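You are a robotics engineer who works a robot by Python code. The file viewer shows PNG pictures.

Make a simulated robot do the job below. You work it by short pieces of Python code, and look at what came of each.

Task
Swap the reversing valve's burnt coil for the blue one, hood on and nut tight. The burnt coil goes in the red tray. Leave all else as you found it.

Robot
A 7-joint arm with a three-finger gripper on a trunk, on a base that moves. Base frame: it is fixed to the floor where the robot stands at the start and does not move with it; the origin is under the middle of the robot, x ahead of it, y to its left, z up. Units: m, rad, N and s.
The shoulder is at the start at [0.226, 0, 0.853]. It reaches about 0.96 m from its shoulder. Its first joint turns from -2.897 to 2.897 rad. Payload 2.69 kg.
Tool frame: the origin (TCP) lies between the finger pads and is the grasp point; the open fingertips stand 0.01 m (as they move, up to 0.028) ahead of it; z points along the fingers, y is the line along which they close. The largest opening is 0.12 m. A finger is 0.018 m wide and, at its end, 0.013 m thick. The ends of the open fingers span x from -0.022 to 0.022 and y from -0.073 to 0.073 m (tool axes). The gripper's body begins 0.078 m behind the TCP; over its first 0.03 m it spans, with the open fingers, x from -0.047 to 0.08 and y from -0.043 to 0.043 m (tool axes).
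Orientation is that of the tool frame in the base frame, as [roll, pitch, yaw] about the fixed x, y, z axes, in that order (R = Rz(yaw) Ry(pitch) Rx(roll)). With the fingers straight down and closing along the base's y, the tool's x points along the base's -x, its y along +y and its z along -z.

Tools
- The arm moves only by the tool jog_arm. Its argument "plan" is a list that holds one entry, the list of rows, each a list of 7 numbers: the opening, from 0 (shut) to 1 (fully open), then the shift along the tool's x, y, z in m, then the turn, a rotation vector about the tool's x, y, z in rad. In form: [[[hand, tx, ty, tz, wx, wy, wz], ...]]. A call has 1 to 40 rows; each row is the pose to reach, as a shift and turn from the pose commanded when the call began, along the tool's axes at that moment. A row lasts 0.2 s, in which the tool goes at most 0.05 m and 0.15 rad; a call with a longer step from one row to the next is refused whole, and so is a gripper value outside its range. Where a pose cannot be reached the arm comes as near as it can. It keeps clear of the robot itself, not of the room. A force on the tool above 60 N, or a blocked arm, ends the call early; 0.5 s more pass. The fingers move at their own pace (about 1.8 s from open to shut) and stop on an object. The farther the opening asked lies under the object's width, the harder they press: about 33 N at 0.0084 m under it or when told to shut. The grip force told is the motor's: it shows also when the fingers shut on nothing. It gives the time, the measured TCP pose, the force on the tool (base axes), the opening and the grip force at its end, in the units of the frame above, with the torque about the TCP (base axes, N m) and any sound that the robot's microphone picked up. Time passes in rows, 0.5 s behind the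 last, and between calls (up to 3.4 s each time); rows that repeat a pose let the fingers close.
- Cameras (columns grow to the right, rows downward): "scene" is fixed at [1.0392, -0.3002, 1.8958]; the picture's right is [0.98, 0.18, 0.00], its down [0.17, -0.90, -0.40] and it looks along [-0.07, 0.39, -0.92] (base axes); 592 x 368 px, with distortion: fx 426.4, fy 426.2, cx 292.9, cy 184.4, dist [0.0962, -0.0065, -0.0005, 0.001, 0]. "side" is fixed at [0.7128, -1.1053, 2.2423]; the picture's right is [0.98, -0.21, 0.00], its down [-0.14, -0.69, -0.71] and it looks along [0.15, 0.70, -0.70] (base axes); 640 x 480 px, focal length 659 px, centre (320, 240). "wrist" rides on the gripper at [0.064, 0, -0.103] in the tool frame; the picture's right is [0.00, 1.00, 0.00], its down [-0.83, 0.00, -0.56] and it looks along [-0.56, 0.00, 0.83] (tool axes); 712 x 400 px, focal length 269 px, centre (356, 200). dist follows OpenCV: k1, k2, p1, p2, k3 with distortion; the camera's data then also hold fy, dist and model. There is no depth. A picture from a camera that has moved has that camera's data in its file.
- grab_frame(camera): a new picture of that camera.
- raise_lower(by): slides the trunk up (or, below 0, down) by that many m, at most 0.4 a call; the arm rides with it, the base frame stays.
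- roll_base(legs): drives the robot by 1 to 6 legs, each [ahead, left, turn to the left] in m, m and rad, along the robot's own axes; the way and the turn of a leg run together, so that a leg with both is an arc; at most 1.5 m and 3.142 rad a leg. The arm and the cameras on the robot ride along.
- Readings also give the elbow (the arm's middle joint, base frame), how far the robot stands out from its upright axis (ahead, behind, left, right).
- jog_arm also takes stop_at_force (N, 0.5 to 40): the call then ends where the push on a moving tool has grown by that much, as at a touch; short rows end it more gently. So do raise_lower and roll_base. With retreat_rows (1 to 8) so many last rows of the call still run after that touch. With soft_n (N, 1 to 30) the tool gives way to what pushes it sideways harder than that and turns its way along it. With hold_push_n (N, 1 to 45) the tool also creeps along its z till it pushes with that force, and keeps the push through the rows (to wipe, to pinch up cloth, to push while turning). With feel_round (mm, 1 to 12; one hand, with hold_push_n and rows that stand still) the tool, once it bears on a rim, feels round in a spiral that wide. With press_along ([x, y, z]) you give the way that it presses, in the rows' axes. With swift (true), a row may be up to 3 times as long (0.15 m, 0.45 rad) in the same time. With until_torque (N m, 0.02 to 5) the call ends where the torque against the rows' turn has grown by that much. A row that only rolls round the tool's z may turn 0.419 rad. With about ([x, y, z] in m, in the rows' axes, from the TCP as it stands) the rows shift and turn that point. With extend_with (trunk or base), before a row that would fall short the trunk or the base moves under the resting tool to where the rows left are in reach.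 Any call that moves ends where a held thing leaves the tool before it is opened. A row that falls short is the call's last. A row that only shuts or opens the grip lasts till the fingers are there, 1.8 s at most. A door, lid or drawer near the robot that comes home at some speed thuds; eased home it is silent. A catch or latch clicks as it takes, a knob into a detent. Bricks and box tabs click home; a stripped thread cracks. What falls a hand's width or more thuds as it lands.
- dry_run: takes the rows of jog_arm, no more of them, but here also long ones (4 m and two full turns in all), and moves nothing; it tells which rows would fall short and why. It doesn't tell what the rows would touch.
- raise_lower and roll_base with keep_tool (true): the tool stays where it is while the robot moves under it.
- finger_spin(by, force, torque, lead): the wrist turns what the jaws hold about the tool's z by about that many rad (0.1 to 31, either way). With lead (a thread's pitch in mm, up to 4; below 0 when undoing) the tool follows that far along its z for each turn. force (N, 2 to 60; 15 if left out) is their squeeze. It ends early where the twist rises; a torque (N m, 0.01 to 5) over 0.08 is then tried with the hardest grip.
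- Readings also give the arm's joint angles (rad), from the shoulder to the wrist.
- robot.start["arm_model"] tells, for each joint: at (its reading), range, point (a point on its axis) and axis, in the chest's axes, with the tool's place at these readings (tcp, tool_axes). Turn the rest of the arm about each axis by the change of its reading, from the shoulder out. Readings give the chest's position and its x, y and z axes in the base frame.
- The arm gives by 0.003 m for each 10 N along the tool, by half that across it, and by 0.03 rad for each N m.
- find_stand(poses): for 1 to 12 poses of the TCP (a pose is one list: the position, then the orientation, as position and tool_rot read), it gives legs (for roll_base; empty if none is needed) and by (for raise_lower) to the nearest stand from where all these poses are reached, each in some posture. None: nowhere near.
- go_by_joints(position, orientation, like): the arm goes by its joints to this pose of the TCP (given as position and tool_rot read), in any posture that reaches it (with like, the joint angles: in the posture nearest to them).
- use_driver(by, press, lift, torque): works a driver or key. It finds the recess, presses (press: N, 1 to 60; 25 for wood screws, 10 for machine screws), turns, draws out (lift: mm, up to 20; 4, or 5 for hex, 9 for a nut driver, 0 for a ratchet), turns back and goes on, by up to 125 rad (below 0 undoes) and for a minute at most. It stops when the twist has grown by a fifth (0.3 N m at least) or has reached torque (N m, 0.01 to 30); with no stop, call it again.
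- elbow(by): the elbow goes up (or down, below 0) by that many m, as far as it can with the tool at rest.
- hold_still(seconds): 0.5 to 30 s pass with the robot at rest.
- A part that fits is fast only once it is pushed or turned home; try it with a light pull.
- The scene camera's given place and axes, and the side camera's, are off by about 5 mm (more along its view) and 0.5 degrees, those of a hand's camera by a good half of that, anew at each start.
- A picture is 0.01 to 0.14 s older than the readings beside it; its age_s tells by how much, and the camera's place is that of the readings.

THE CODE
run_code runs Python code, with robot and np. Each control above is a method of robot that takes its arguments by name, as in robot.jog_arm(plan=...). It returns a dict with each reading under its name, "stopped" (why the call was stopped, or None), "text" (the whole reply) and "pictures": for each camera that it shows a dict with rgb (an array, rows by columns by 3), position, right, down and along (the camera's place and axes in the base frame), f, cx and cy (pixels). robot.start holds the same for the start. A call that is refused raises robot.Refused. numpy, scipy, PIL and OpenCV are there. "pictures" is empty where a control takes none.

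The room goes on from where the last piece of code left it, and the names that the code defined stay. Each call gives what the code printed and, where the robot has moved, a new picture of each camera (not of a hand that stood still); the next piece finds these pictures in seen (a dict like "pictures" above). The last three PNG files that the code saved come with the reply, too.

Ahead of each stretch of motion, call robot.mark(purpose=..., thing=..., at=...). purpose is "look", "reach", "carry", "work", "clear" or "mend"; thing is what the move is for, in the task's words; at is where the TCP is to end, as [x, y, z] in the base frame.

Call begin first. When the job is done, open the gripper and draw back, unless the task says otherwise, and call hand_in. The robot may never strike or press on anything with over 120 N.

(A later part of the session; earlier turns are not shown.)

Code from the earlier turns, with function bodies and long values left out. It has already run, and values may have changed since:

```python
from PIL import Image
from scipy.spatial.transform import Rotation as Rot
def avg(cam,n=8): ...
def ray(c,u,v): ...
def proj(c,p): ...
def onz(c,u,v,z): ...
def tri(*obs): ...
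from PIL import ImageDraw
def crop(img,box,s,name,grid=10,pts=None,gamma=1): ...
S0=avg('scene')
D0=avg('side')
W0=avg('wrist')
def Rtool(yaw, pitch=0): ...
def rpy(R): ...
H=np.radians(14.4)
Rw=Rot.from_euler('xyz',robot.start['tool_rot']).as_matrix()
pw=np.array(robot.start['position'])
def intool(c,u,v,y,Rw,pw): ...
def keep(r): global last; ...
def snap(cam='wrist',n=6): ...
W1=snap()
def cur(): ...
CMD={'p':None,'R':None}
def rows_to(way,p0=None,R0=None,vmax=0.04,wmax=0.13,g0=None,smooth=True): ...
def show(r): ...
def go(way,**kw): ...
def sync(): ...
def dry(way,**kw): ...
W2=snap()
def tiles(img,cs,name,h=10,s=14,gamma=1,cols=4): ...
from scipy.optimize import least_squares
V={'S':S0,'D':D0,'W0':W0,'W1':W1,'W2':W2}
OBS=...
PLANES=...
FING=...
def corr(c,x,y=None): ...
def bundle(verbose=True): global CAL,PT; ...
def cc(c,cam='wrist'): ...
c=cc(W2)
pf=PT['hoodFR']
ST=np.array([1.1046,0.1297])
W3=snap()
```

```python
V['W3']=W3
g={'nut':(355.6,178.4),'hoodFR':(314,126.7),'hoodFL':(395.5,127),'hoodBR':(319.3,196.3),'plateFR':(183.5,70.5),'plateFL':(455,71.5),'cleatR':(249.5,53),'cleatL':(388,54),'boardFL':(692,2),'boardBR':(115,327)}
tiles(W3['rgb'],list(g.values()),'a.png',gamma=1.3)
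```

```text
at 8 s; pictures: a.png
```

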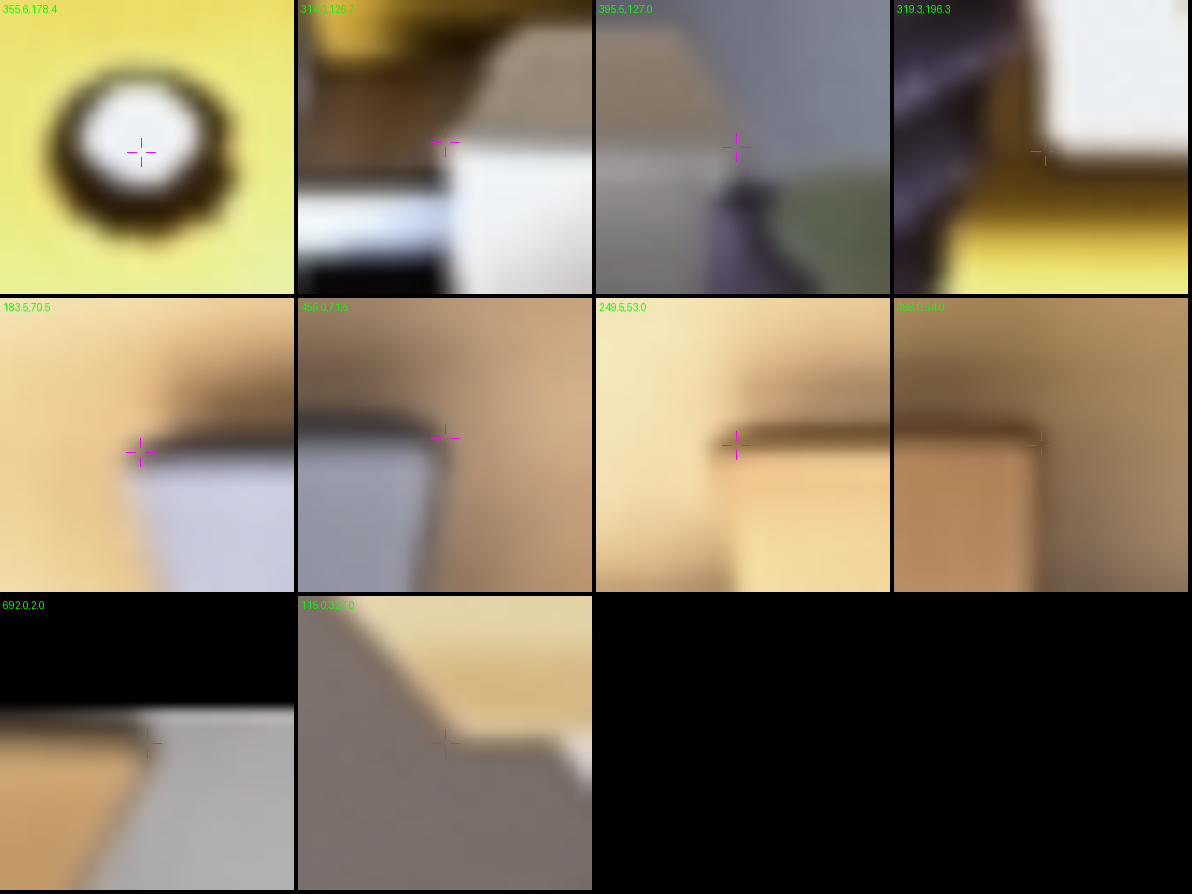

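```python
g={'nut':(355.7,178.4),'hoodFR':(314,126.9),'hoodFL':(395.5,127.2),'hoodBR':(319.4,196.5),'plateFR':(182.7,71.2),'plateFL':(454.6,71.7),'cleatR':(248,53),'cleatL':(387.8,54),'boardFL':(693,2.3),'boardBR':(115.8,326.8)}
for k,v in g.items(): OBS[k]['W3']=v
bundle()
```

```text
cost 60.7570168465129 266
{'scene': array([ 0.0014, -0.0019,  0.0049,  0.002 ,  0.0002,  0.0025]), 'side': array([ 0.0011, -0.0011,  0.0018,  0.0021,  0.0031, -0.0001]), 'wrist': array([ 0.0003, -0.0002, -0.0038,  0.0024,  0.0013,  0.0022])} sd [0.0003 0.0006 0.001  0.0021 0.002  0.0013]
fp [ 0.0088  0.0085  0.0129  0.0458 -0.0002  0.0013 -0.    ] tipz {'W0': np.float64(0.010216845072827573), 'W2': np.float64(0.027011076176298863)} [0.001 0.001]
nut [1.1047 0.1303 0.9353] [0.0009 0.0005 0.002 ]
plateFL [1.0494 0.1872 0.854 ] [0.0006 0.0006 0.0016]
plateFR [1.0968 0.0049 0.854 ] [0.0007 0.0007 0.0016]
plateBR [1.2492 0.044  0.854 ] [0.0012 0.0009 0.0016]
plateBL [1.202  0.2269 0.854 ] [0.0011 0.001  0.0016]
bluehole [1.3281 0.0658 0.8845] [0.0014 0.0009 0.0017]
pipe [1.1679 0.0896 0.9275] [0.0012 0.0007 0.002 ]
hoodFR [1.0891 0.1035 0.9182] [0.0006 0.0004 0.0017]
hoodFL [1.0784 0.1458 0.9182] [0.0006 0.0005 0.0017]
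hoodBR [1.1319 0.1142 0.9183] [0.0009 0.0004 0.0017]
hoodBL [1.1206 0.1571 0.9183] [0.0009 0.0006 0.0017]
blue1 [1.3152 0.0873 0.8845] [0.0014 0.0009 0.0017]
blue2 [1.3497 0.079  0.8846] [0.0014 0.001  0.0017]
blue3 [1.3403 0.045  0.8846] [0.0014 0.001  0.0017]
blue4 [1.3059 0.0528 0.8846] [0.0013 0.001  0.0017]
boardFL [0.9745 0.3173 0.8487] [0.0007 0.001  0.0015]
boardFR [ 1.1097 -0.2035  0.8486] [0.001  0.0011 0.0015]
boardBR [ 1.4561 -0.1141  0.8487] [0.0016 0.0012 0.0015]
cleatR [1.0739 0.0483 0.8541] [0.0007 0.0007 0.0023]
cleatL [1.0507 0.1387 0.8541] [0.0006 0.0005 0.0023]
('W0', '+w', 0, array([-2.6977,  0.0271]))
('W0', '-w', 0, array([-2.0468,  0.2349]))
('W2', '+w', 1, array([1.5588, 1.0602]))
('W2', '-w', 1, array([1.6154, 0.1673]))
('W2', '+w', 0, array([ 1.7775, -0.1325]))
('W2', '-w', 0, array([2.0416, 0.6763]))
('W2', '-b', 0, array([ 1.3076, -0.4841]))
at 8 s; pictures: none, as the robot has not moved
```

```python
ST=np.array([1.1048,0.1302])
robot.mark(purpose='work',thing='nut',at=[*ST,0.952])
sync()
r=go([([*ST,0.952],CMD['R'],0.2),([*ST,0.952],CMD['R'],0.2)])
```

```text
stopped None | t 8.6 p [1.1051, 0.1286, 0.9513] rot [3.14, 0.002, -2.888] F [0.1, -0.1, 0.2] M [-0.06, 0.05, -0.03] gap 0.0287 grip 9.1 q [-1.112, 1.892, 1.115, 2.114, 1.054, 1.766, 1.766]
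    ["joints allow a turn about the tool's z of: [1.222, -1.047]"]
at 9 s; pictures: scene, wrist, side
```

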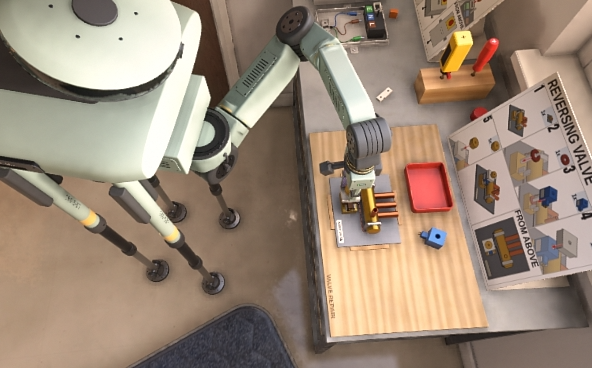

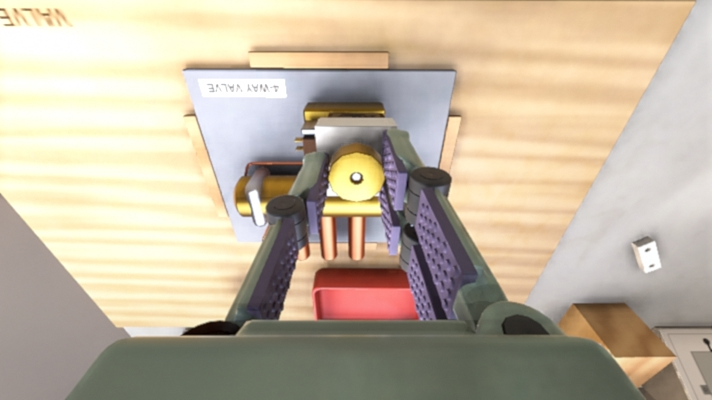

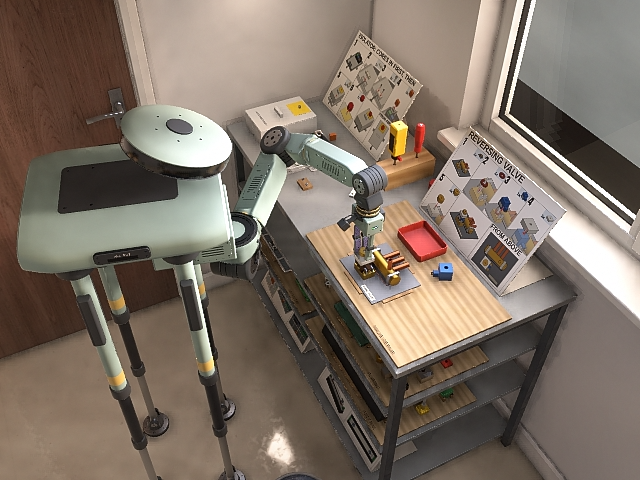

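```python
rows=[[0.1,0,0,0,0,0,0]]+[[0.1,0,0,0,0,0,-0.02*i] for i in range(1,16)]
r=keep(robot.jog_arm(plan=[rows],until_torque=0.2)); show(r)
```

```text
stopped None | t 12.7 p [1.1051, 0.1289, 0.9513] rot [-3.139, 0.001, -2.595] F [0.1, 1.0, 0.4] M [-0.01, -0.04, -0.04] gap 0.0283 grip 30.5 q [-1.145, 1.946, 1.145, 2.117, 1.028, 1.707, 1.506]
    ["joints allow a turn about the tool's z of: [1.571, -0.698]"]
at 13 s; pictures: scene, wrist, side
```

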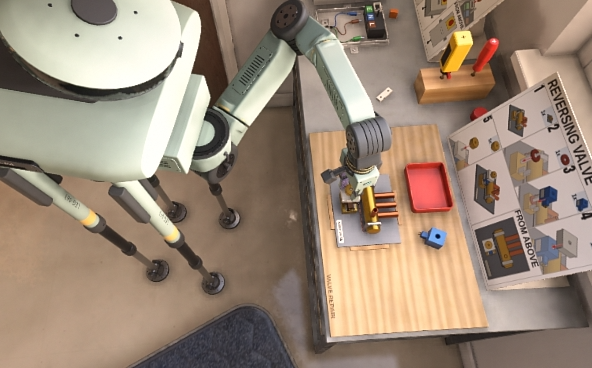

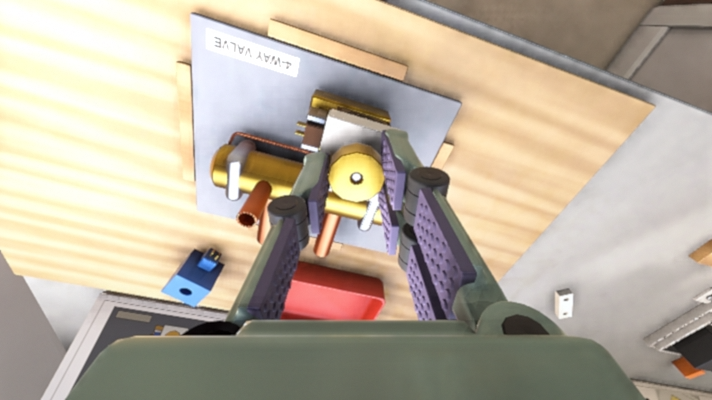

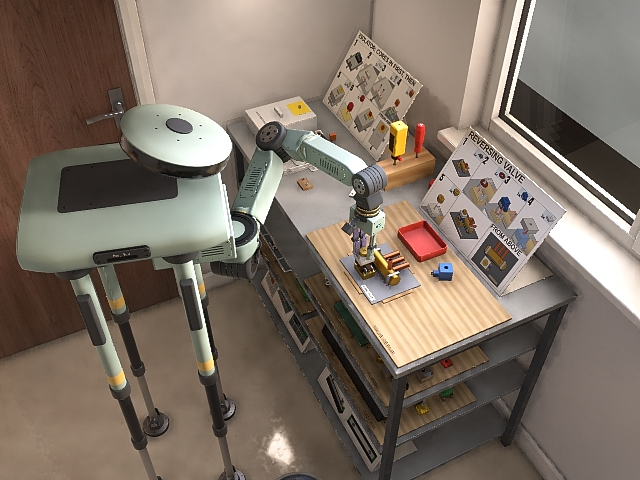

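```python
W4=snap()
r=keep(robot.finger_spin(by=-31,lead=-1.0,force=15)); show(r)
W5=snap()
crop(W5['rgb'],(266,90,446,270),6,'a.png',gamma=1.3,grid=10)
```

```text
stopped None | t 79.0 p [1.1039, 0.13, 0.9525] rot [-3.131, -0.002, -2.246] F [-0.1, 0.7, 0.8] M [0.01, -0.02, -0.01] gap 0.0419 grip 0.0 q [-1.101, 1.85, 1.093, 2.121, 1.075, 1.796, 1.105]
    ['mean force: [-0.22, -0.2, -0.11]', 'fingers rolled: -7.679', 'strokes: 7']
at 79 s; pictures: scene, wrist, side, a.png
```

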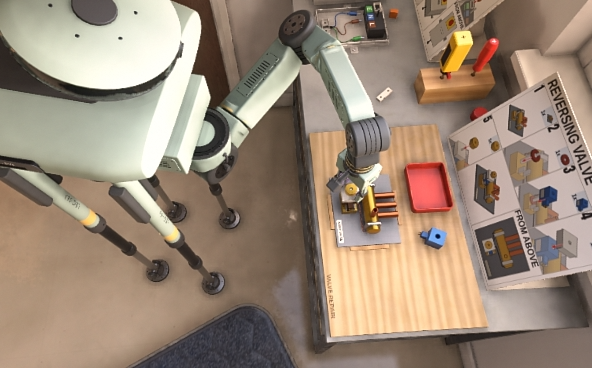

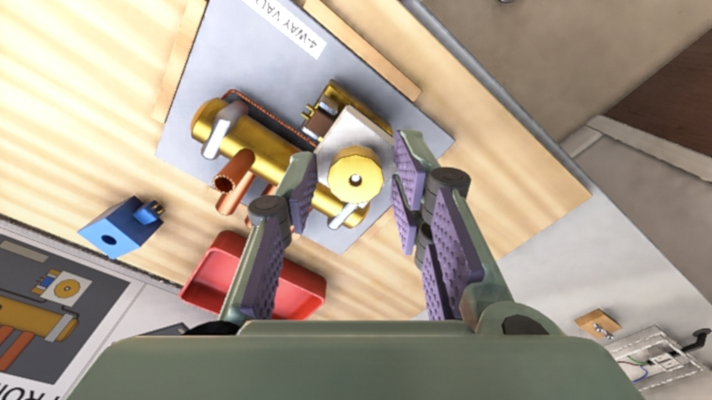

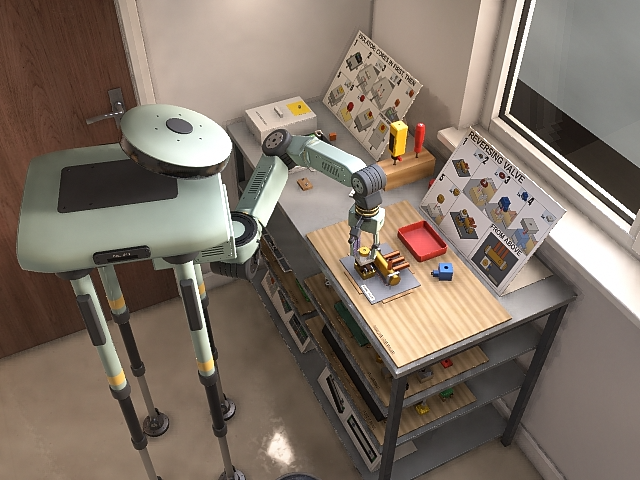

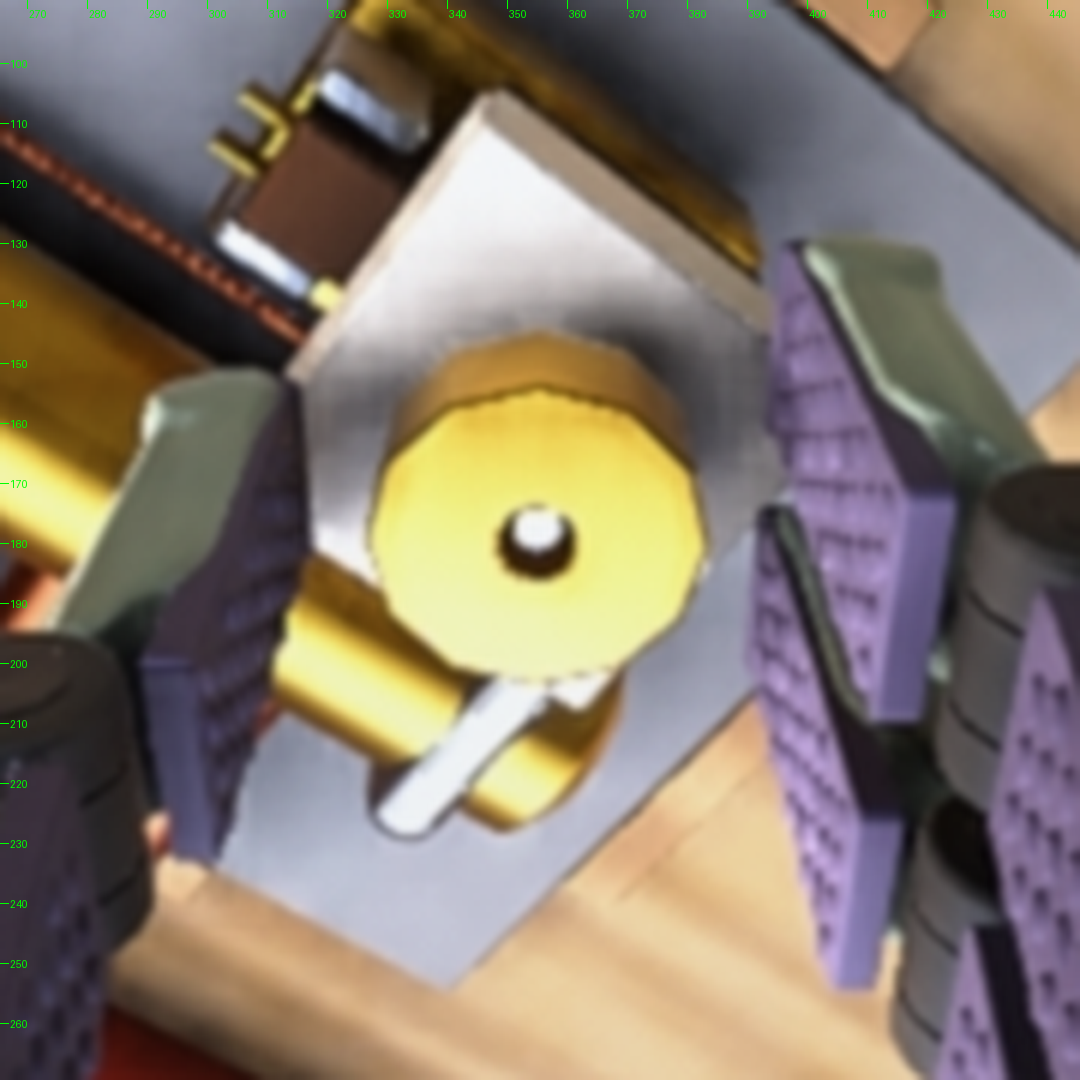

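```python
def zon(c,u,v,xy):
    o,d=ray(c,u,v); t=(np.array(xy)-o[:2])@d[:2]/(d[:2]@d[:2]); return o+t*d
print(zon(cc(W3),355.7,178.4,ST),zon(cc(W5),355,179.8,ST))
r=keep(robot.finger_spin(by=-31,lead=-1.0,force=15)); show(r)
W6=snap()
crop(W6['rgb'],(266,90,446,270),6,'a.png',gamma=1.3,grid=10)
```

```text
[1.1046 0.1311 0.935 ] [1.1037 0.1311 0.9372]
stopped None | t 144.2 p [1.1027, 0.13, 0.954] rot [-3.128, 0.003, -1.37] F [-0.5, 0.6, -0.4] M [0.0, -0.01, -0.05] gap 0.0419 grip 0.1 q [-1.15, 1.958, 1.138, 2.122, 1.026, 1.703, 0.279]
    ['mean force: [0.03, 0.11, 0.04]', 'fingers rolled: -10.297', 'strokes: 7']
at 144 s; pictures: scene, wrist, side, a.png
```

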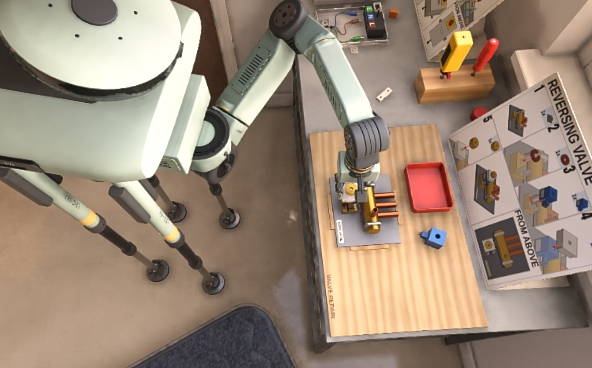

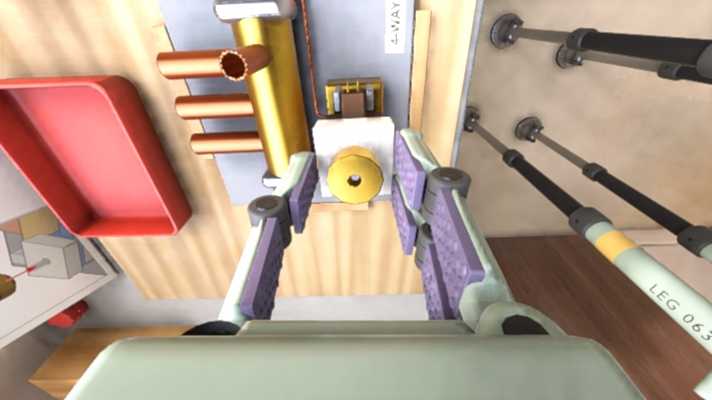

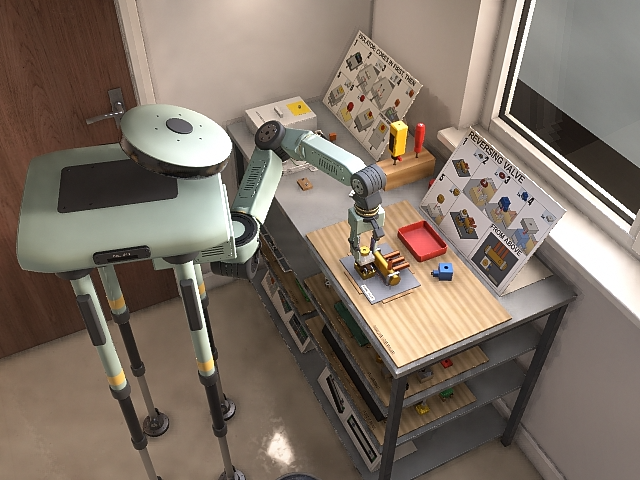

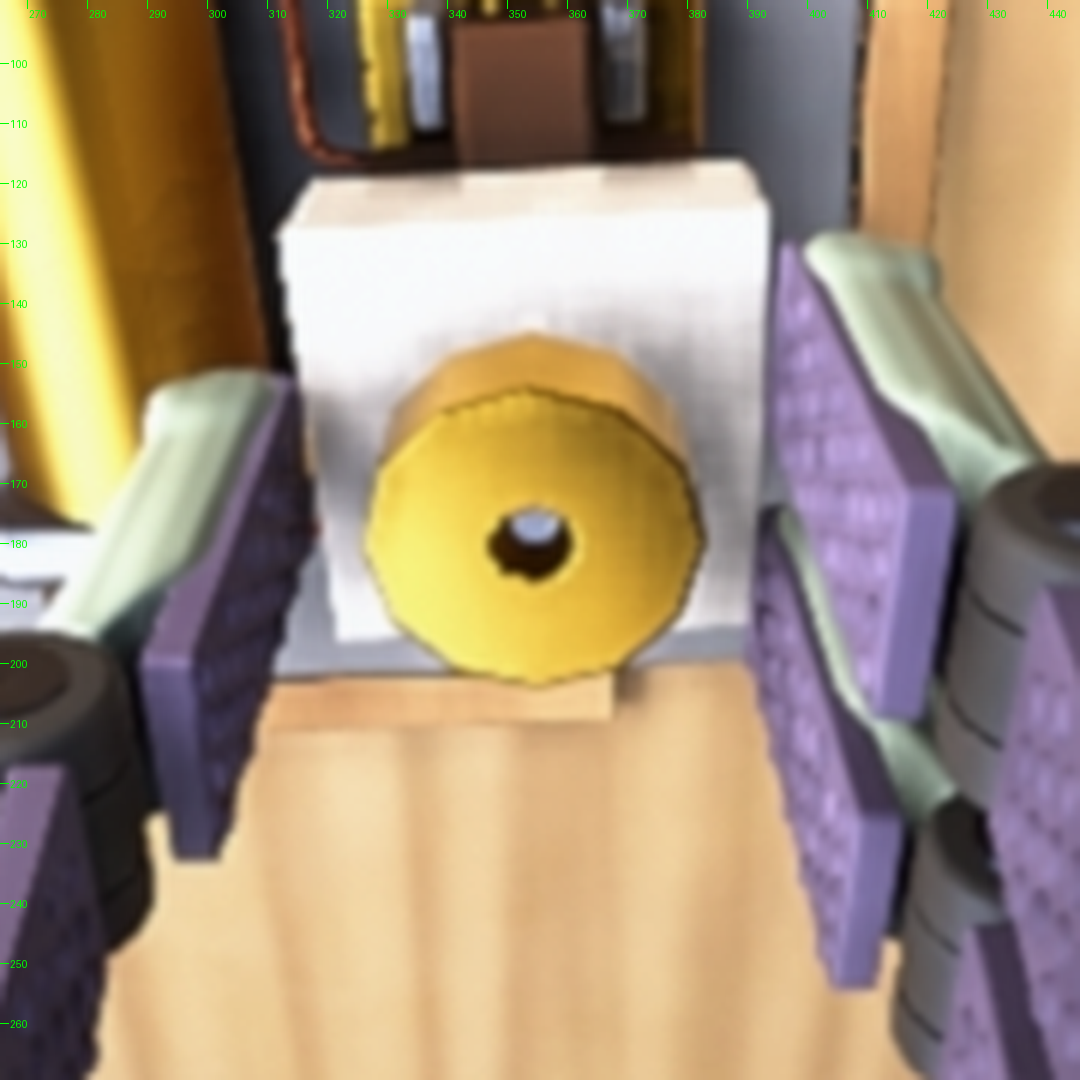

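```python
print(zon(cc(W6),353.8,180.3,ST))
V['W6']=W6;V['W5']=W5;V['W4']=W4
CAL0=dict(CAL)
def guess(k,names):
    c=cc(V[k]); return {n:tuple(np.round(proj(c,PT[n]),1)) for n in names}
g6=guess('W6',['hoodFR','hoodFL','hoodBR','hoodBL','plateBL','plateFL','pipe','boardFL']);print(g6)
tiles(W6['rgb'],list(g6.values()),'a.png',gamma=1.3)
g5=guess('W5',['hoodFR','hoodBL','plateBL','plateFL','plateBR','pipe','boardFL','bluehole','blue1','blue2','blue3','blue4']);print(g5)
tiles(W5['rgb'],list(g5.values()),'b.png',gamma=1.3)
crop(W6['rgb'],(210,0,430,140),5,'c.png',gamma=1.0,grid=10)
```

```text
[1.1027 0.1298 0.9445]
{'hoodFR': (np.float64(389.9), np.float64(117.6)), 'hoodFL': (np.float64(388.1), np.float64(188.3)), 'hoodBR': (np.float64(306.8), np.float64(120.8)), 'hoodBL': (np.float64(317.8), np.float64(191.5)), 'plateBL': (np.float64(230.6), np.float64(201.5)), 'plateFL': (np.float64(400.4), np.float64(195.2)), 'pipe': (np.float64(227.1), np.float64(56.2)), 'boardFL': (np.float64(427.7), np.float64(291.1))}
{'hoodFR': (np.float64(344.0), np.float64(109.2)), 'hoodBL': (np.float64(360.2), np.float64(207.6)), 'plateBL': (np.float64(339.9), np.float64(253.9)), 'plateFL': (np.float64(453.9), np.float64(139.6)), 'plateBR': (np.float64(152.2), np.float64(153.6)), 'pipe': (np.float64(220.2), np.float64(182.8)), 'boardFL': (np.float64(592.4), np.float64(195.1)), 'bluehole': (np.float64(106.6), np.float64(238.8)), 'blue1': (np.float64(138.1), np.float64(246.4)), 'blue2': (np.float64(110.5), np.float64(258.3)), 'blue3': (np.float64(75.0), np.float64(231.0)), 'blue4': (np.float64(102.7), np.float64(216.8))}
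at 144 s; pictures: a.png, b.png, c.png
```

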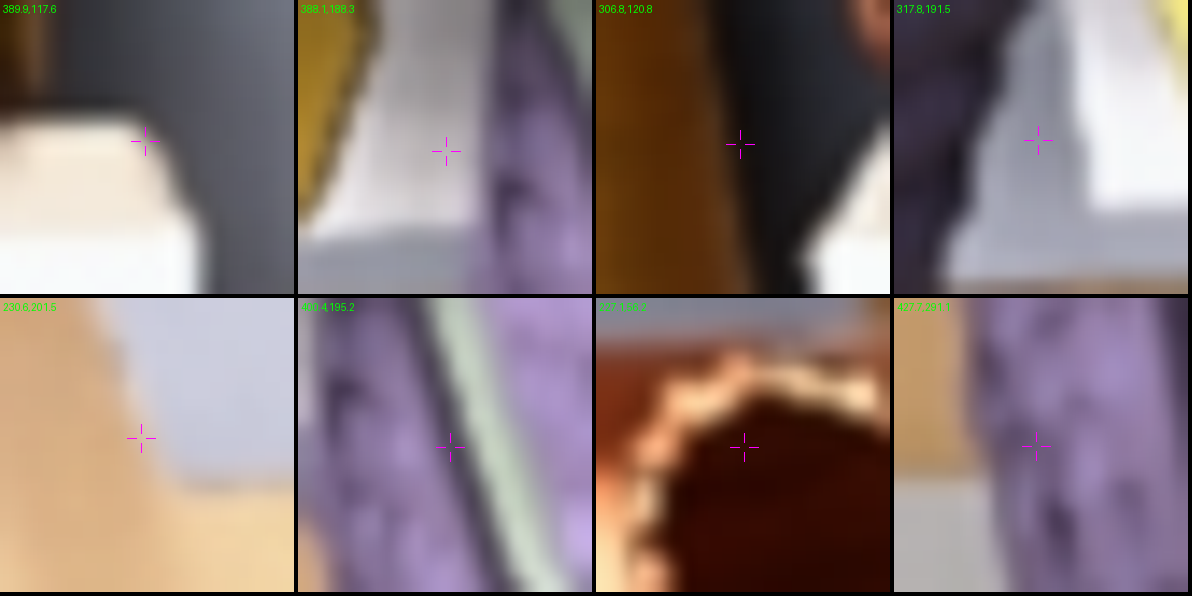

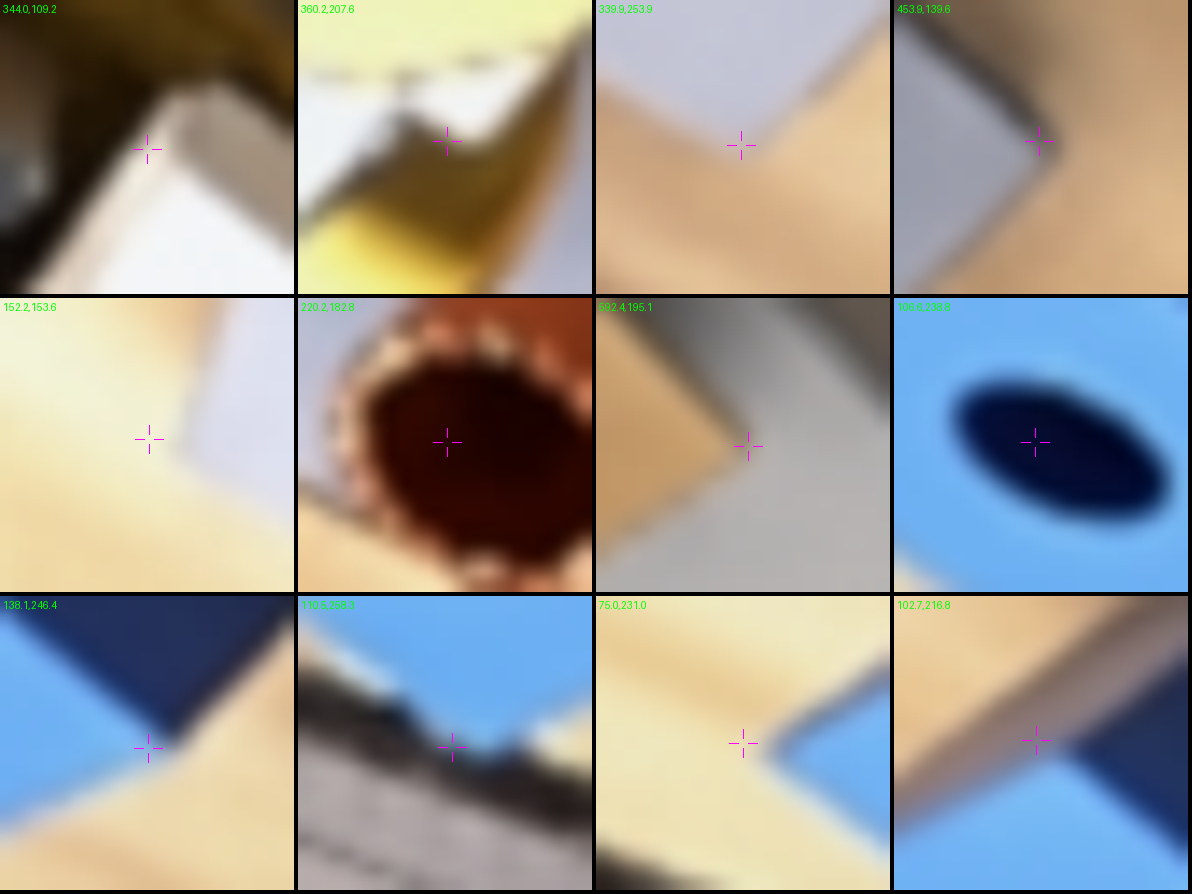

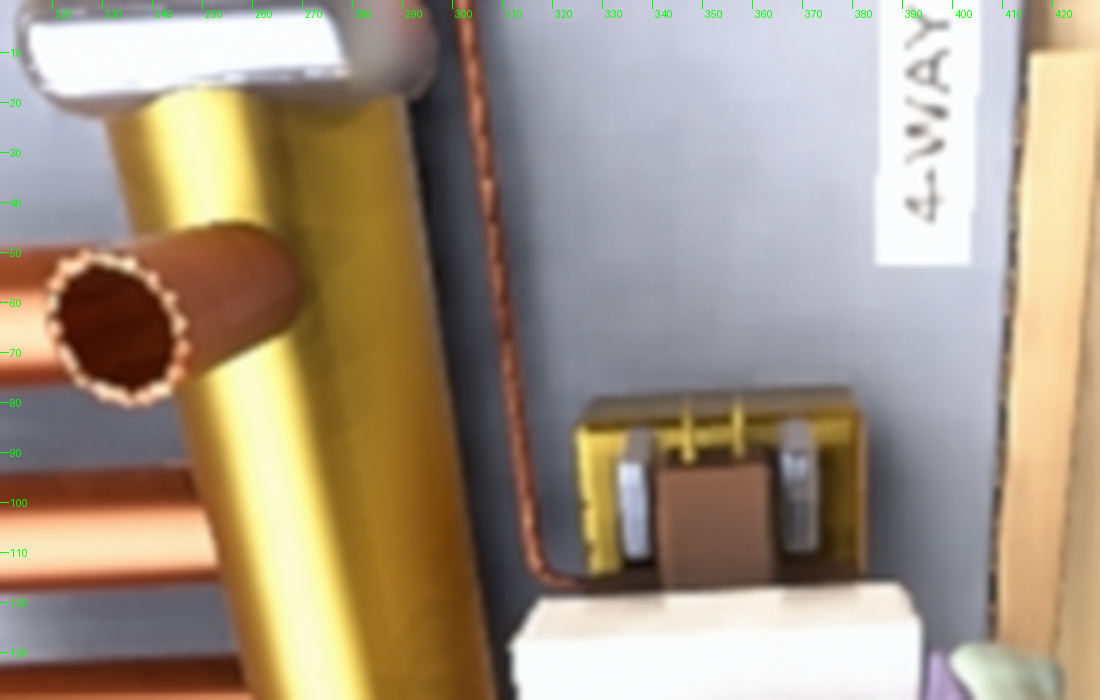

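```python
for k,v in {'plateBL':(233.2,204.8),'pipe':(233,65.3)}.items(): OBS[k]['W6']=v
for k,v in {'plateBL':(340,255),'plateFL':(455.3,140.3),'plateBR':(153.8,155),'pipe':(223.5,183.8),'boardFL':(593.2,195.6),'bluehole':(108.4,239.9),'blue1':(140,247),'blue2':(112.5,259.8),'blue3':(76.7,231.8),'blue4':(104.5,217.3)}.items(): OBS[k]['W5']=v
bundle()
g6=guess('W6',['hoodFR','hoodFL','hoodBR','hoodBL','plateBL','cleatR','pipe','boardBL' if 'boardBL' in PT else 'cleatL']);print(g6)
tiles(W6['rgb'],list(g6.values()),'a.png',gamma=1.3)
g4=guess('W4',['plateFR','plateFL','plateBR','cleatR','cleatL','pipe','boardFL','boardBR','bluehole','blue1','blue3','blue4']);print(g4)
tiles(W4['rgb'],list(g4.values()),'b.png',gamma=1.3)
```

```text
cost 74.2161620414919 308
{'scene': array([ 0.0013, -0.0022,  0.0063,  0.0029, -0.0006,  0.0024]), 'side': array([ 0.0013, -0.0013,  0.0042,  0.0027,  0.0023,  0.0005]), 'wrist': array([ 0.0003,  0.0001, -0.005 ,  0.0048,  0.0016,  0.0026])} sd [0.0003 0.0006 0.001  0.0017 0.0017 0.0013]
fp [0.0089 0.0086 0.013  0.0464 0.0003 0.0017 0.    ] tipz {'W0': np.float64(0.010239407494420157), 'W2': np.float64(0.02740672695945134)} [0.001 0.001]
nut [1.1033 0.1305 0.9374] [0.0008 0.0004 0.0019]
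plateFL [1.0481 0.1872 0.8563] [0.0004 0.0005 0.0014]
plateFR [1.0953 0.0057 0.8563] [0.0005 0.0006 0.0014]
plateBR [1.2471 0.0449 0.8562] [0.0009 0.0006 0.0014]
plateBL [1.2002 0.2266 0.8563] [0.0007 0.0008 0.0014]
bluehole [1.3262 0.0667 0.8859] [0.0011 0.0006 0.0014]
pipe [1.166  0.0907 0.9291] [0.0007 0.0004 0.0015]
hoodFR [1.0878 0.1038 0.9203] [0.0005 0.0003 0.0016]
hoodFL [1.0771 0.1459 0.9203] [0.0005 0.0004 0.0016]
hoodBR [1.1302 0.1144 0.9204] [0.0008 0.0004 0.0016]
hoodBL [1.1191 0.1572 0.9203] [0.0007 0.0005 0.0016]
blue1 [1.313  0.088  0.8858] [0.001  0.0006 0.0014]
blue2 [1.3479 0.0802 0.8859] [0.0011 0.0007 0.0014]
blue3 [1.3382 0.0457 0.8859] [0.0011 0.0007 0.0014]
blue4 [1.3038 0.0534 0.8859] [0.001  0.0006 0.0014]
boardFL [0.9733 0.3178 0.8499] [0.0006 0.0009 0.0014]
boardFR [ 1.1084 -0.2023  0.8498] [0.0009 0.001  0.0014]
boardBR [ 1.4535 -0.1129  0.8499] [0.0013 0.0011 0.0014]
cleatR [1.0726 0.0488 0.856 ] [0.0006 0.0006 0.0022]
cleatL [1.0494 0.1389 0.8559] [0.0004 0.0005 0.0022]
('blue4', 'S', array([-0.4476,  0.9075]))
('W0', '+w', 0, array([-2.46  ,  0.2856]))
('W0', '-w', 0, array([-1.8914,  0.5239]))
('W0', '+b', 0, array([-1.211 ,  0.4956]))
('W0', '-b', 0, array([-1.287 ,  0.3194]))
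('W2', '+w', 0, array([ 1.3481, -0.19  ]))
('W2', '-w', 0, array([1.6245, 0.593 ]))
('W2', '+a', 1, array([ 1.5059, -0.6321]))
('W2', '-b', 0, array([ 1.6105, -0.5928]))
{'hoodFR': (np.float64(392.1), np.float64(120.7)), 'hoodFL': (np.float64(390.0), np.float64(190.7)), 'hoodBR': (np.float64(309.5), np.float64(123.9)), 'hoodBL': (np.float64(320.0), np.float64(193.9)), 'plateBL': (np.float64(232.1), np.float64(203.3)), 'cleatR': (np.float64(429.6), np.float64(6.9)), 'pipe': (np.float64(231.7), np.float64(61.8)), 'cleatL': (np.float64(417.7), np.float64(147.9))}
{'plateFR': (np.float64(190.2), np.float64(8.0)), 'plateFL': (np.float64(462.0), np.float64(100.0)), 'plateBR': (np.float64(195.9), np.float64(207.2)), 'cleatR': (np.float64(270.1), np.float64(14.2)), 'cleatL': (np.float64(408.0), np.float64(63.1)), 'pipe': (np.float64(245.9), np.float64(215.0)), 'boardFL': (np.float64(656.6), np.float64(104.0)), 'boardBR': (np.float64(12.4), np.float64(271.3)), 'bluehole': (np.float64(184.2), np.float64(289.1)), 'blue1': (np.float64(209.5), np.float64(289.0)), 'blue3': (np.float64(159.7), np.float64(288.7)), 'blue4': (np.float64(174.9), np.float64(271.1))}
at 144 s; pictures: a.png, b.png
```

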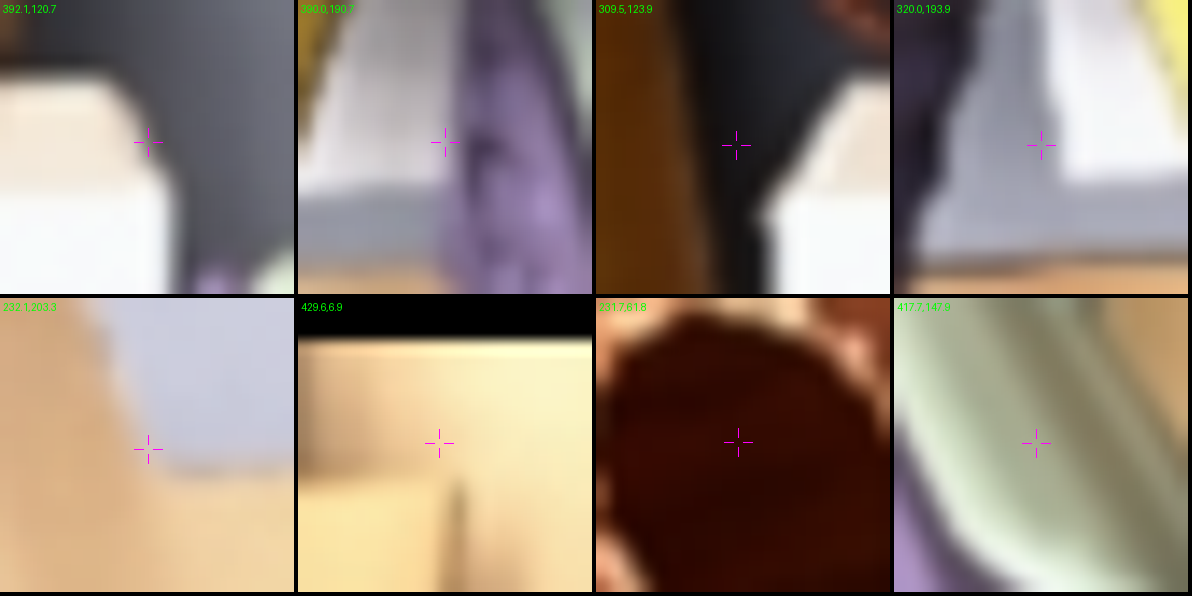

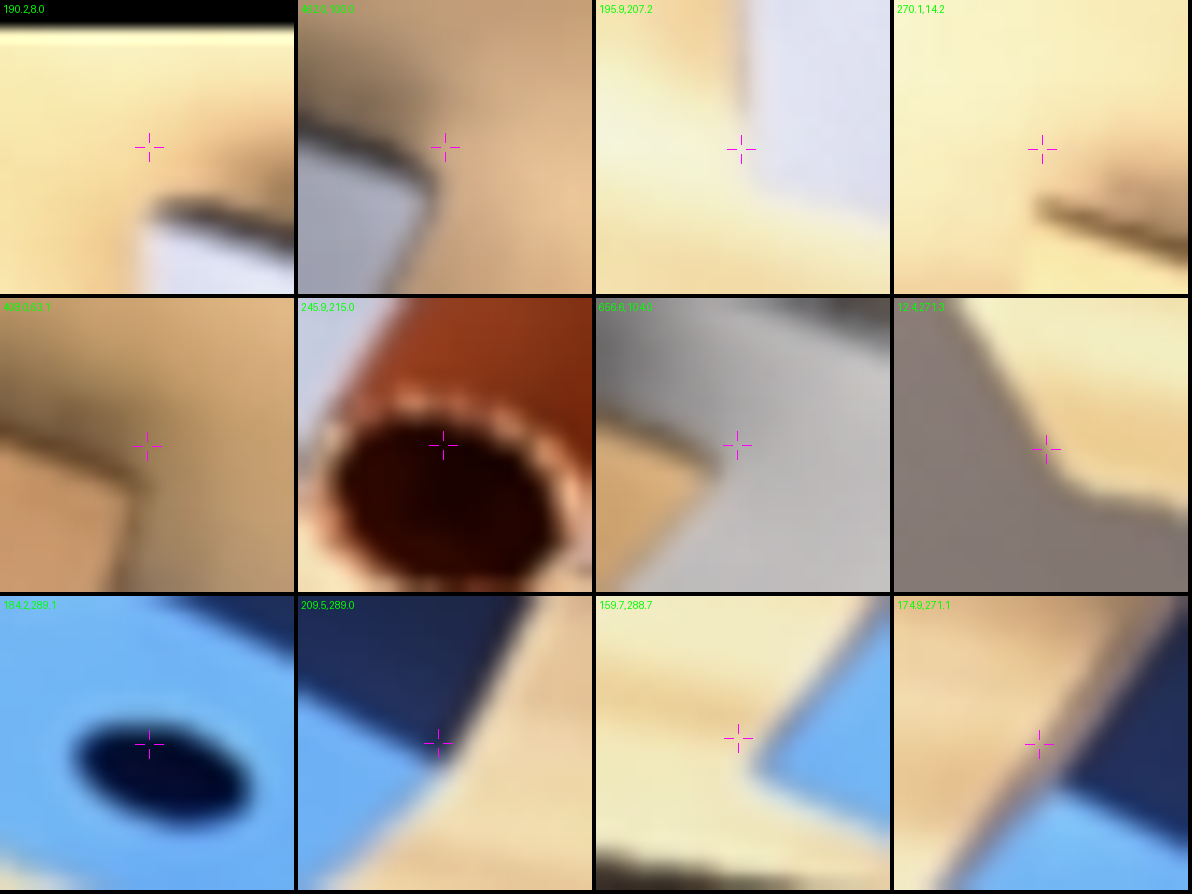

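```python
import inspect
for k,v in {'plateFR':(190.2,12.8),'plateFL':(461.4,103.1),'plateBR':(196.4,210.5),'cleatR':(269.5,18.8),'cleatL':(407.7,66.7),'pipe':(246.2,218.9),'boardFL':(655.8,106.2),'boardBR':(13.7,274.3),'bluehole':(185.2,291.2),'blue1':(210.2,291),'blue3':(160.3,291.3),'blue4':(176.2,274)}.items(): OBS[k]['W4']=v
for k,v in {'cleatR':(430.8,9.5),'hoodFR':(393.6,123.6),'hoodBR':(311.6,127.6),'hoodBL':(321.6,196.3)}.items(): OBS[k]['W6']=v
def bundle(verbose=True,sp_=0.0008,sr_=0.003):
    global CAL,PT,CAMS,NW,FP
    names=list(OBS);ws=[k for k in V if k[0]=='W'];fs=list(FING)
    X0=np.array([PT[n] if n in PT else tri(*[(V[k],*uv) for k,uv in OBS[n].items()])[0] for n in names])
    def unpack(x):
        i=18;nw=x[i:i+6*len(ws)].reshape(-1,6);i+=6*len(ws)
        fp=x[i:i+7];i+=7;tz=x[i:i+len(fs)];i+=len(fs)
        return x[:6],x[6:12],x[12:18],nw,fp,tz,x[i:].reshape(-1,3)
    def cams(cs,cd,cw,nw):
        C={'S':corr(S0,cs),'D':corr(D0,cd)}
        for j,k in enumerate(ws):
            c=corr(V[k],cw);dp=np.cross(nw[j,3:],c['position']-V[k]['p'])
            C[k]=corr(V[k],cw,np.r_[nw[j,:3]+dp,nw[j,3:]])
        return C
    def res(x,info=None):
        cs,cd,cw,nw,fp,tz,X=unpack(x);C=cams(cs,cd,cw,nw)
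        R=[]
        for n,p in zip(names,X):
            for k,uv in OBS[n].items():
                e=proj(C[k],p)-uv;R+=list(e/(0.5 if k in'SD' else 0.4))
                if info is not None and np.abs(e).max()>0.9: info.append((n,k,e))
        for pl in PLANES:
            z=np.array([X[names.index(n),2] for n in pl]);R+=list((z-z.mean())/0.0003)
        for j,k in enumerate(fs):
            c=corr(V[k],cw)
            for sd,xk,tip,u,v in FING[k]:
                w=fp[0] if tip else fp[1]
                xx={'w':w,'a':fp[2]-w,'b':fp[2]+w}[xk[1]]*(1 if xk[0]=='+' else -1)
                q=np.array([xx,sd*(V[k]['gap']/2+(fp[4] if tip else fp[5])),tz[j]-(0 if tip else fp[3])])
                e=proj(c,V[k]['p']+V[k]['R']@q)-(u,v);R+=list(e/np.array([1.5,0.7]))
        R+=list((fp[:6]-[0.009,0.009,0.013,0.046,0,0])/[0.0005,0.0005,0.0005,0.01,0.001,0.001])
        R.append((tz[0]-0.01)/0.001)
        for c,sp,sr in((cs,0.005,0.009),(cd,0.005,0.009),(cw,0.0025,0.005)):
            R+=list(c[:3]/sp)+list(c[3:]/sr)
        R+=list((nw/np.array([sp_]*3+[sr_]*3)).ravel());R.append(fp[6])
        return np.array(R)
    x0=np.concatenate([CAL['scene'],CAL['side'],CAL['wrist'],np.zeros(6*len(ws)),[0.009,0.009,0.013,0.046,0,0,0],[0.01]+[0.025]*(len(fs)-1),X0.ravel()])
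    s=least_squares(res,x0,x_scale=0.001,loss='soft_l1',f_scale=2,max_nfev=15)
    cs,cd,cw,nw,fp,tz,X=unpack(s.x);info=[];res(s.x,info)
    cov=np.linalg.inv(s.jac.T@s.jac);sd=np.sqrt(np.diag(cov));sX=unpack(sd)[-1]
    CAL={'scene':cs,'side':cd,'wrist':cw};PT=dict(zip(names,X));CAMS=cams(cs,cd,cw,nw);NW=dict(zip(ws,nw));FP=fp
    if verbose:
        print('cost',s.cost,len(s.fun));print(CAL,'sd',sd[12:18]);print('fp',fp,'tipz',dict(zip(fs,tz)))
        for k in ws:print(k,NW[k])
        for n,p,q in zip(names,X,sX):print(n,p,q)
        for i in info:print(i)
bundle()
for k,uv in (('W3',(355.7,178.4)),('W5',(355,179.8)),('W6',(353.8,180.3))): print(zon(CAMS[k],*uv,PT['nut'][:2]))
```

```text
cost 51.85673567758912 340
{'scene': array([ 0.001 , -0.0024,  0.0047,  0.0027, -0.0001,  0.0007]), 'side': array([ 0.0013, -0.0015,  0.0022,  0.0026,  0.0024, -0.0011]), 'wrist': array([ 0.0001, -0.    , -0.0051,  0.0035,  0.0021,  0.0017])} sd [0.0003 0.0006 0.0011 0.0023 0.0021 0.0013]
fp [ 0.0089  0.0086  0.013   0.0464  0.0003  0.0017 -0.    ] tipz {'W0': np.float64(0.010355630139558744), 'W2': np.float64(0.027424253398262665)}
W0 [ 0.  0. -0.  0. -0.  0.]
W1 [-0.0001  0.0005  0.0006  0.0008 -0.0002  0.0018]
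W2 [ 0.0002  0.001  -0.0007  0.0008  0.0009  0.001 ]
W3 [-0.0001  0.      0.0007 -0.0001 -0.0011  0.0009]
W6 [ 0.0013 -0.0011 -0.0002  0.0003 -0.0012 -0.0019]
W5 [ 0.0002  0.0001  0.0003 -0.0003  0.0012  0.0009]
W4 [-0.0017 -0.0008 -0.0006  0.0005  0.0008 -0.0024]
nut [1.1036 0.1308 0.9373] [0.0009 0.0005 0.002 ]
plateFL [1.0483 0.1875 0.8561] [0.0006 0.0007 0.0016]
plateFR [1.0959 0.0057 0.8561] [0.0007 0.0007 0.0016]
plateBR [1.2483 0.0453 0.8561] [0.0011 0.0007 0.0016]
plateBL [1.2011 0.2273 0.8561] [0.0009 0.0009 0.0016]
bluehole [1.3272 0.0672 0.8857] [0.0012 0.0008 0.0015]
pipe [1.167  0.0908 0.9286] [0.0008 0.0005 0.0015]
hoodFR [1.088  0.104  0.9205] [0.0006 0.0005 0.0015]
hoodFL [1.0773 0.146  0.9205] [0.0006 0.0005 0.0015]
hoodBR [1.1304 0.1148 0.9207] [0.0007 0.0005 0.0015]
hoodBL [1.1193 0.1574 0.9206] [0.0007 0.0006 0.0015]
blue1 [1.3139 0.0885 0.8857] [0.0012 0.0008 0.0015]
blue2 [1.3491 0.0808 0.8858] [0.0013 0.0008 0.0015]
blue3 [1.3394 0.0461 0.8858] [0.0012 0.0008 0.0015]
blue4 [1.3049 0.054  0.8858] [0.0011 0.0007 0.0015]
boardFL [0.9732 0.3178 0.8501] [0.0008 0.0011 0.0016]
boardFR [ 1.1094 -0.2025  0.85  ] [0.0011 0.0011 0.0016]
boardBR [ 1.4551 -0.1125  0.8501] [0.0016 0.0012 0.0016]
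cleatR [1.073  0.0489 0.8564] [0.0006 0.0006 0.0018]
cleatL [1.0496 0.1391 0.8564] [0.0006 0.0006 0.0018]
[1.1036 0.1309 0.9372]
[1.1035 0.1308 0.9382]
[1.1038 0.1308 0.9405]
at 144 s; pictures: none, as the robot has not moved
```

```python
ST=np.array([1.1036,0.1308])
r=keep(robot.finger_spin(by=-31,lead=-1.0,force=15)); show(r)
W7=snap()
crop(W7['rgb'],(266,90,446,270),6,'a.png',gamma=1.3,grid=10)
```

```text
stopped None | t 214.3 p [1.1047, 0.1308, 0.9561] rot [-3.127, -0.003, -1.021] F [-0.7, 0.1, -0.1] M [-0.01, -0.02, -0.01] gap 0.0427 grip 0.1 q [-1.161, 1.974, 1.145, 2.126, 1.019, 1.684, -0.059]
    ['mean force: [-0.06, 0.0, -0.1]', 'fingers rolled: -9.774', 'strokes: 7']
at 214 s; pictures: scene, wrist, side, a.png
```

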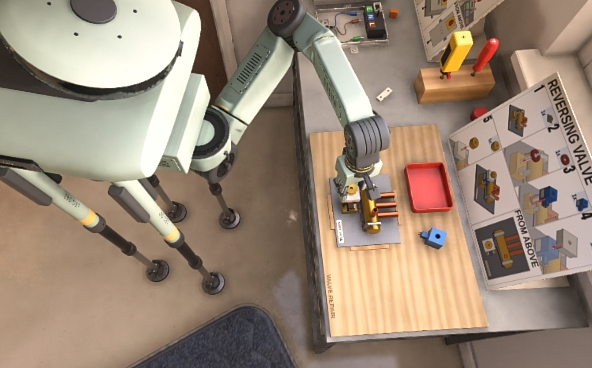

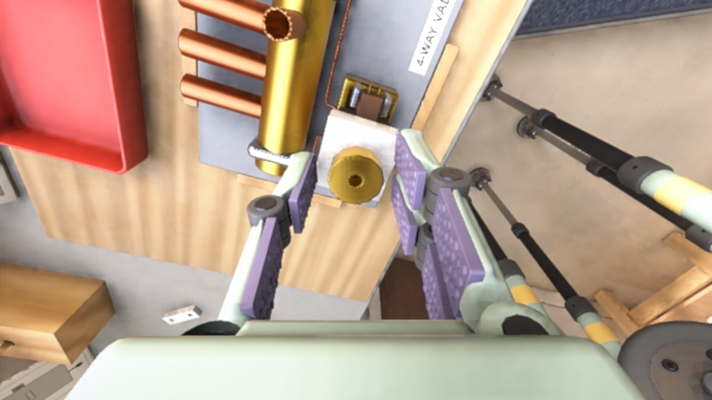

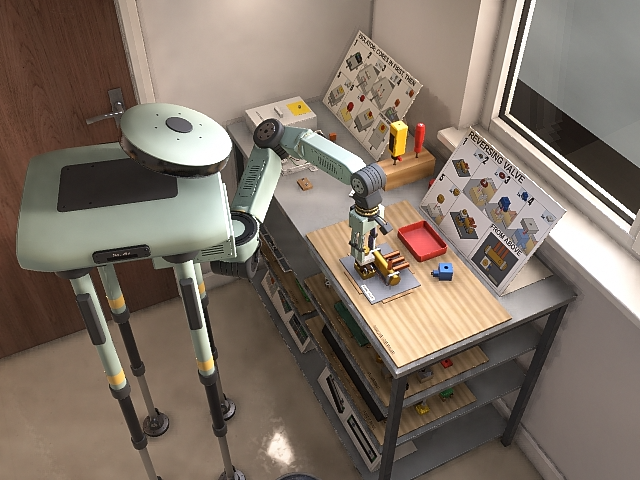

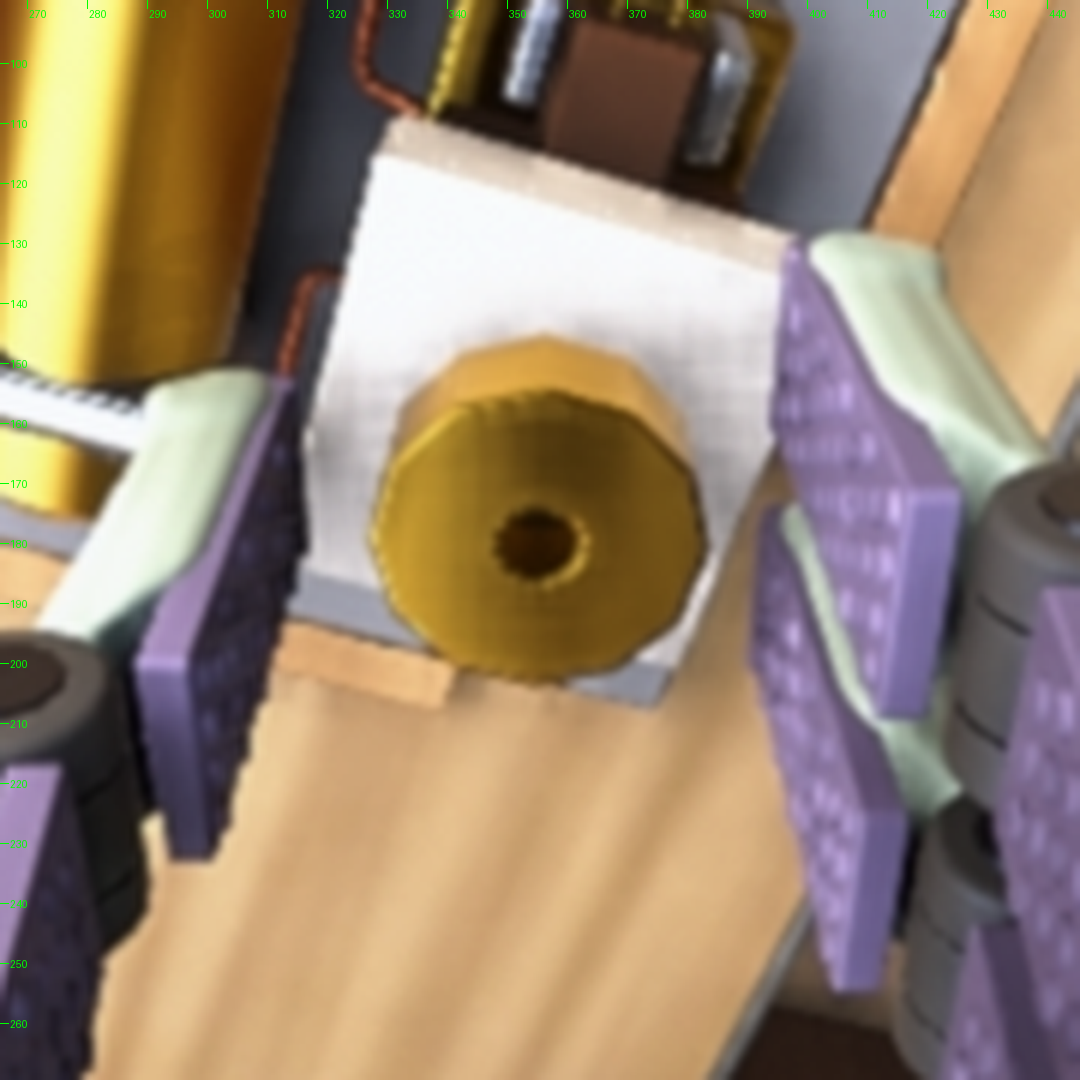

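```python
r=keep(robot.finger_spin(by=-31,lead=-1.0,force=15)); show(r)
W8=snap()
crop(W8['rgb'],(266,90,446,270),6,'a.png',gamma=1.3,grid=10)
```

```text
stopped None | t 289.8 p [1.1037, 0.1297, 0.957] rot [-3.129, 0.011, -1.826] F [-0.4, -0.4, -0.3] M [0.0, -0.01, -0.02] gap 0.0425 grip 0.0 q [-1.1, 1.861, 1.089, 2.121, 1.075, 1.801, 0.681]
    ['mean force: [-0.22, 0.06, -0.23]', 'fingers rolled: -7.592', 'strokes: 8']
at 290 s; pictures: scene, wrist, side, a.png
```

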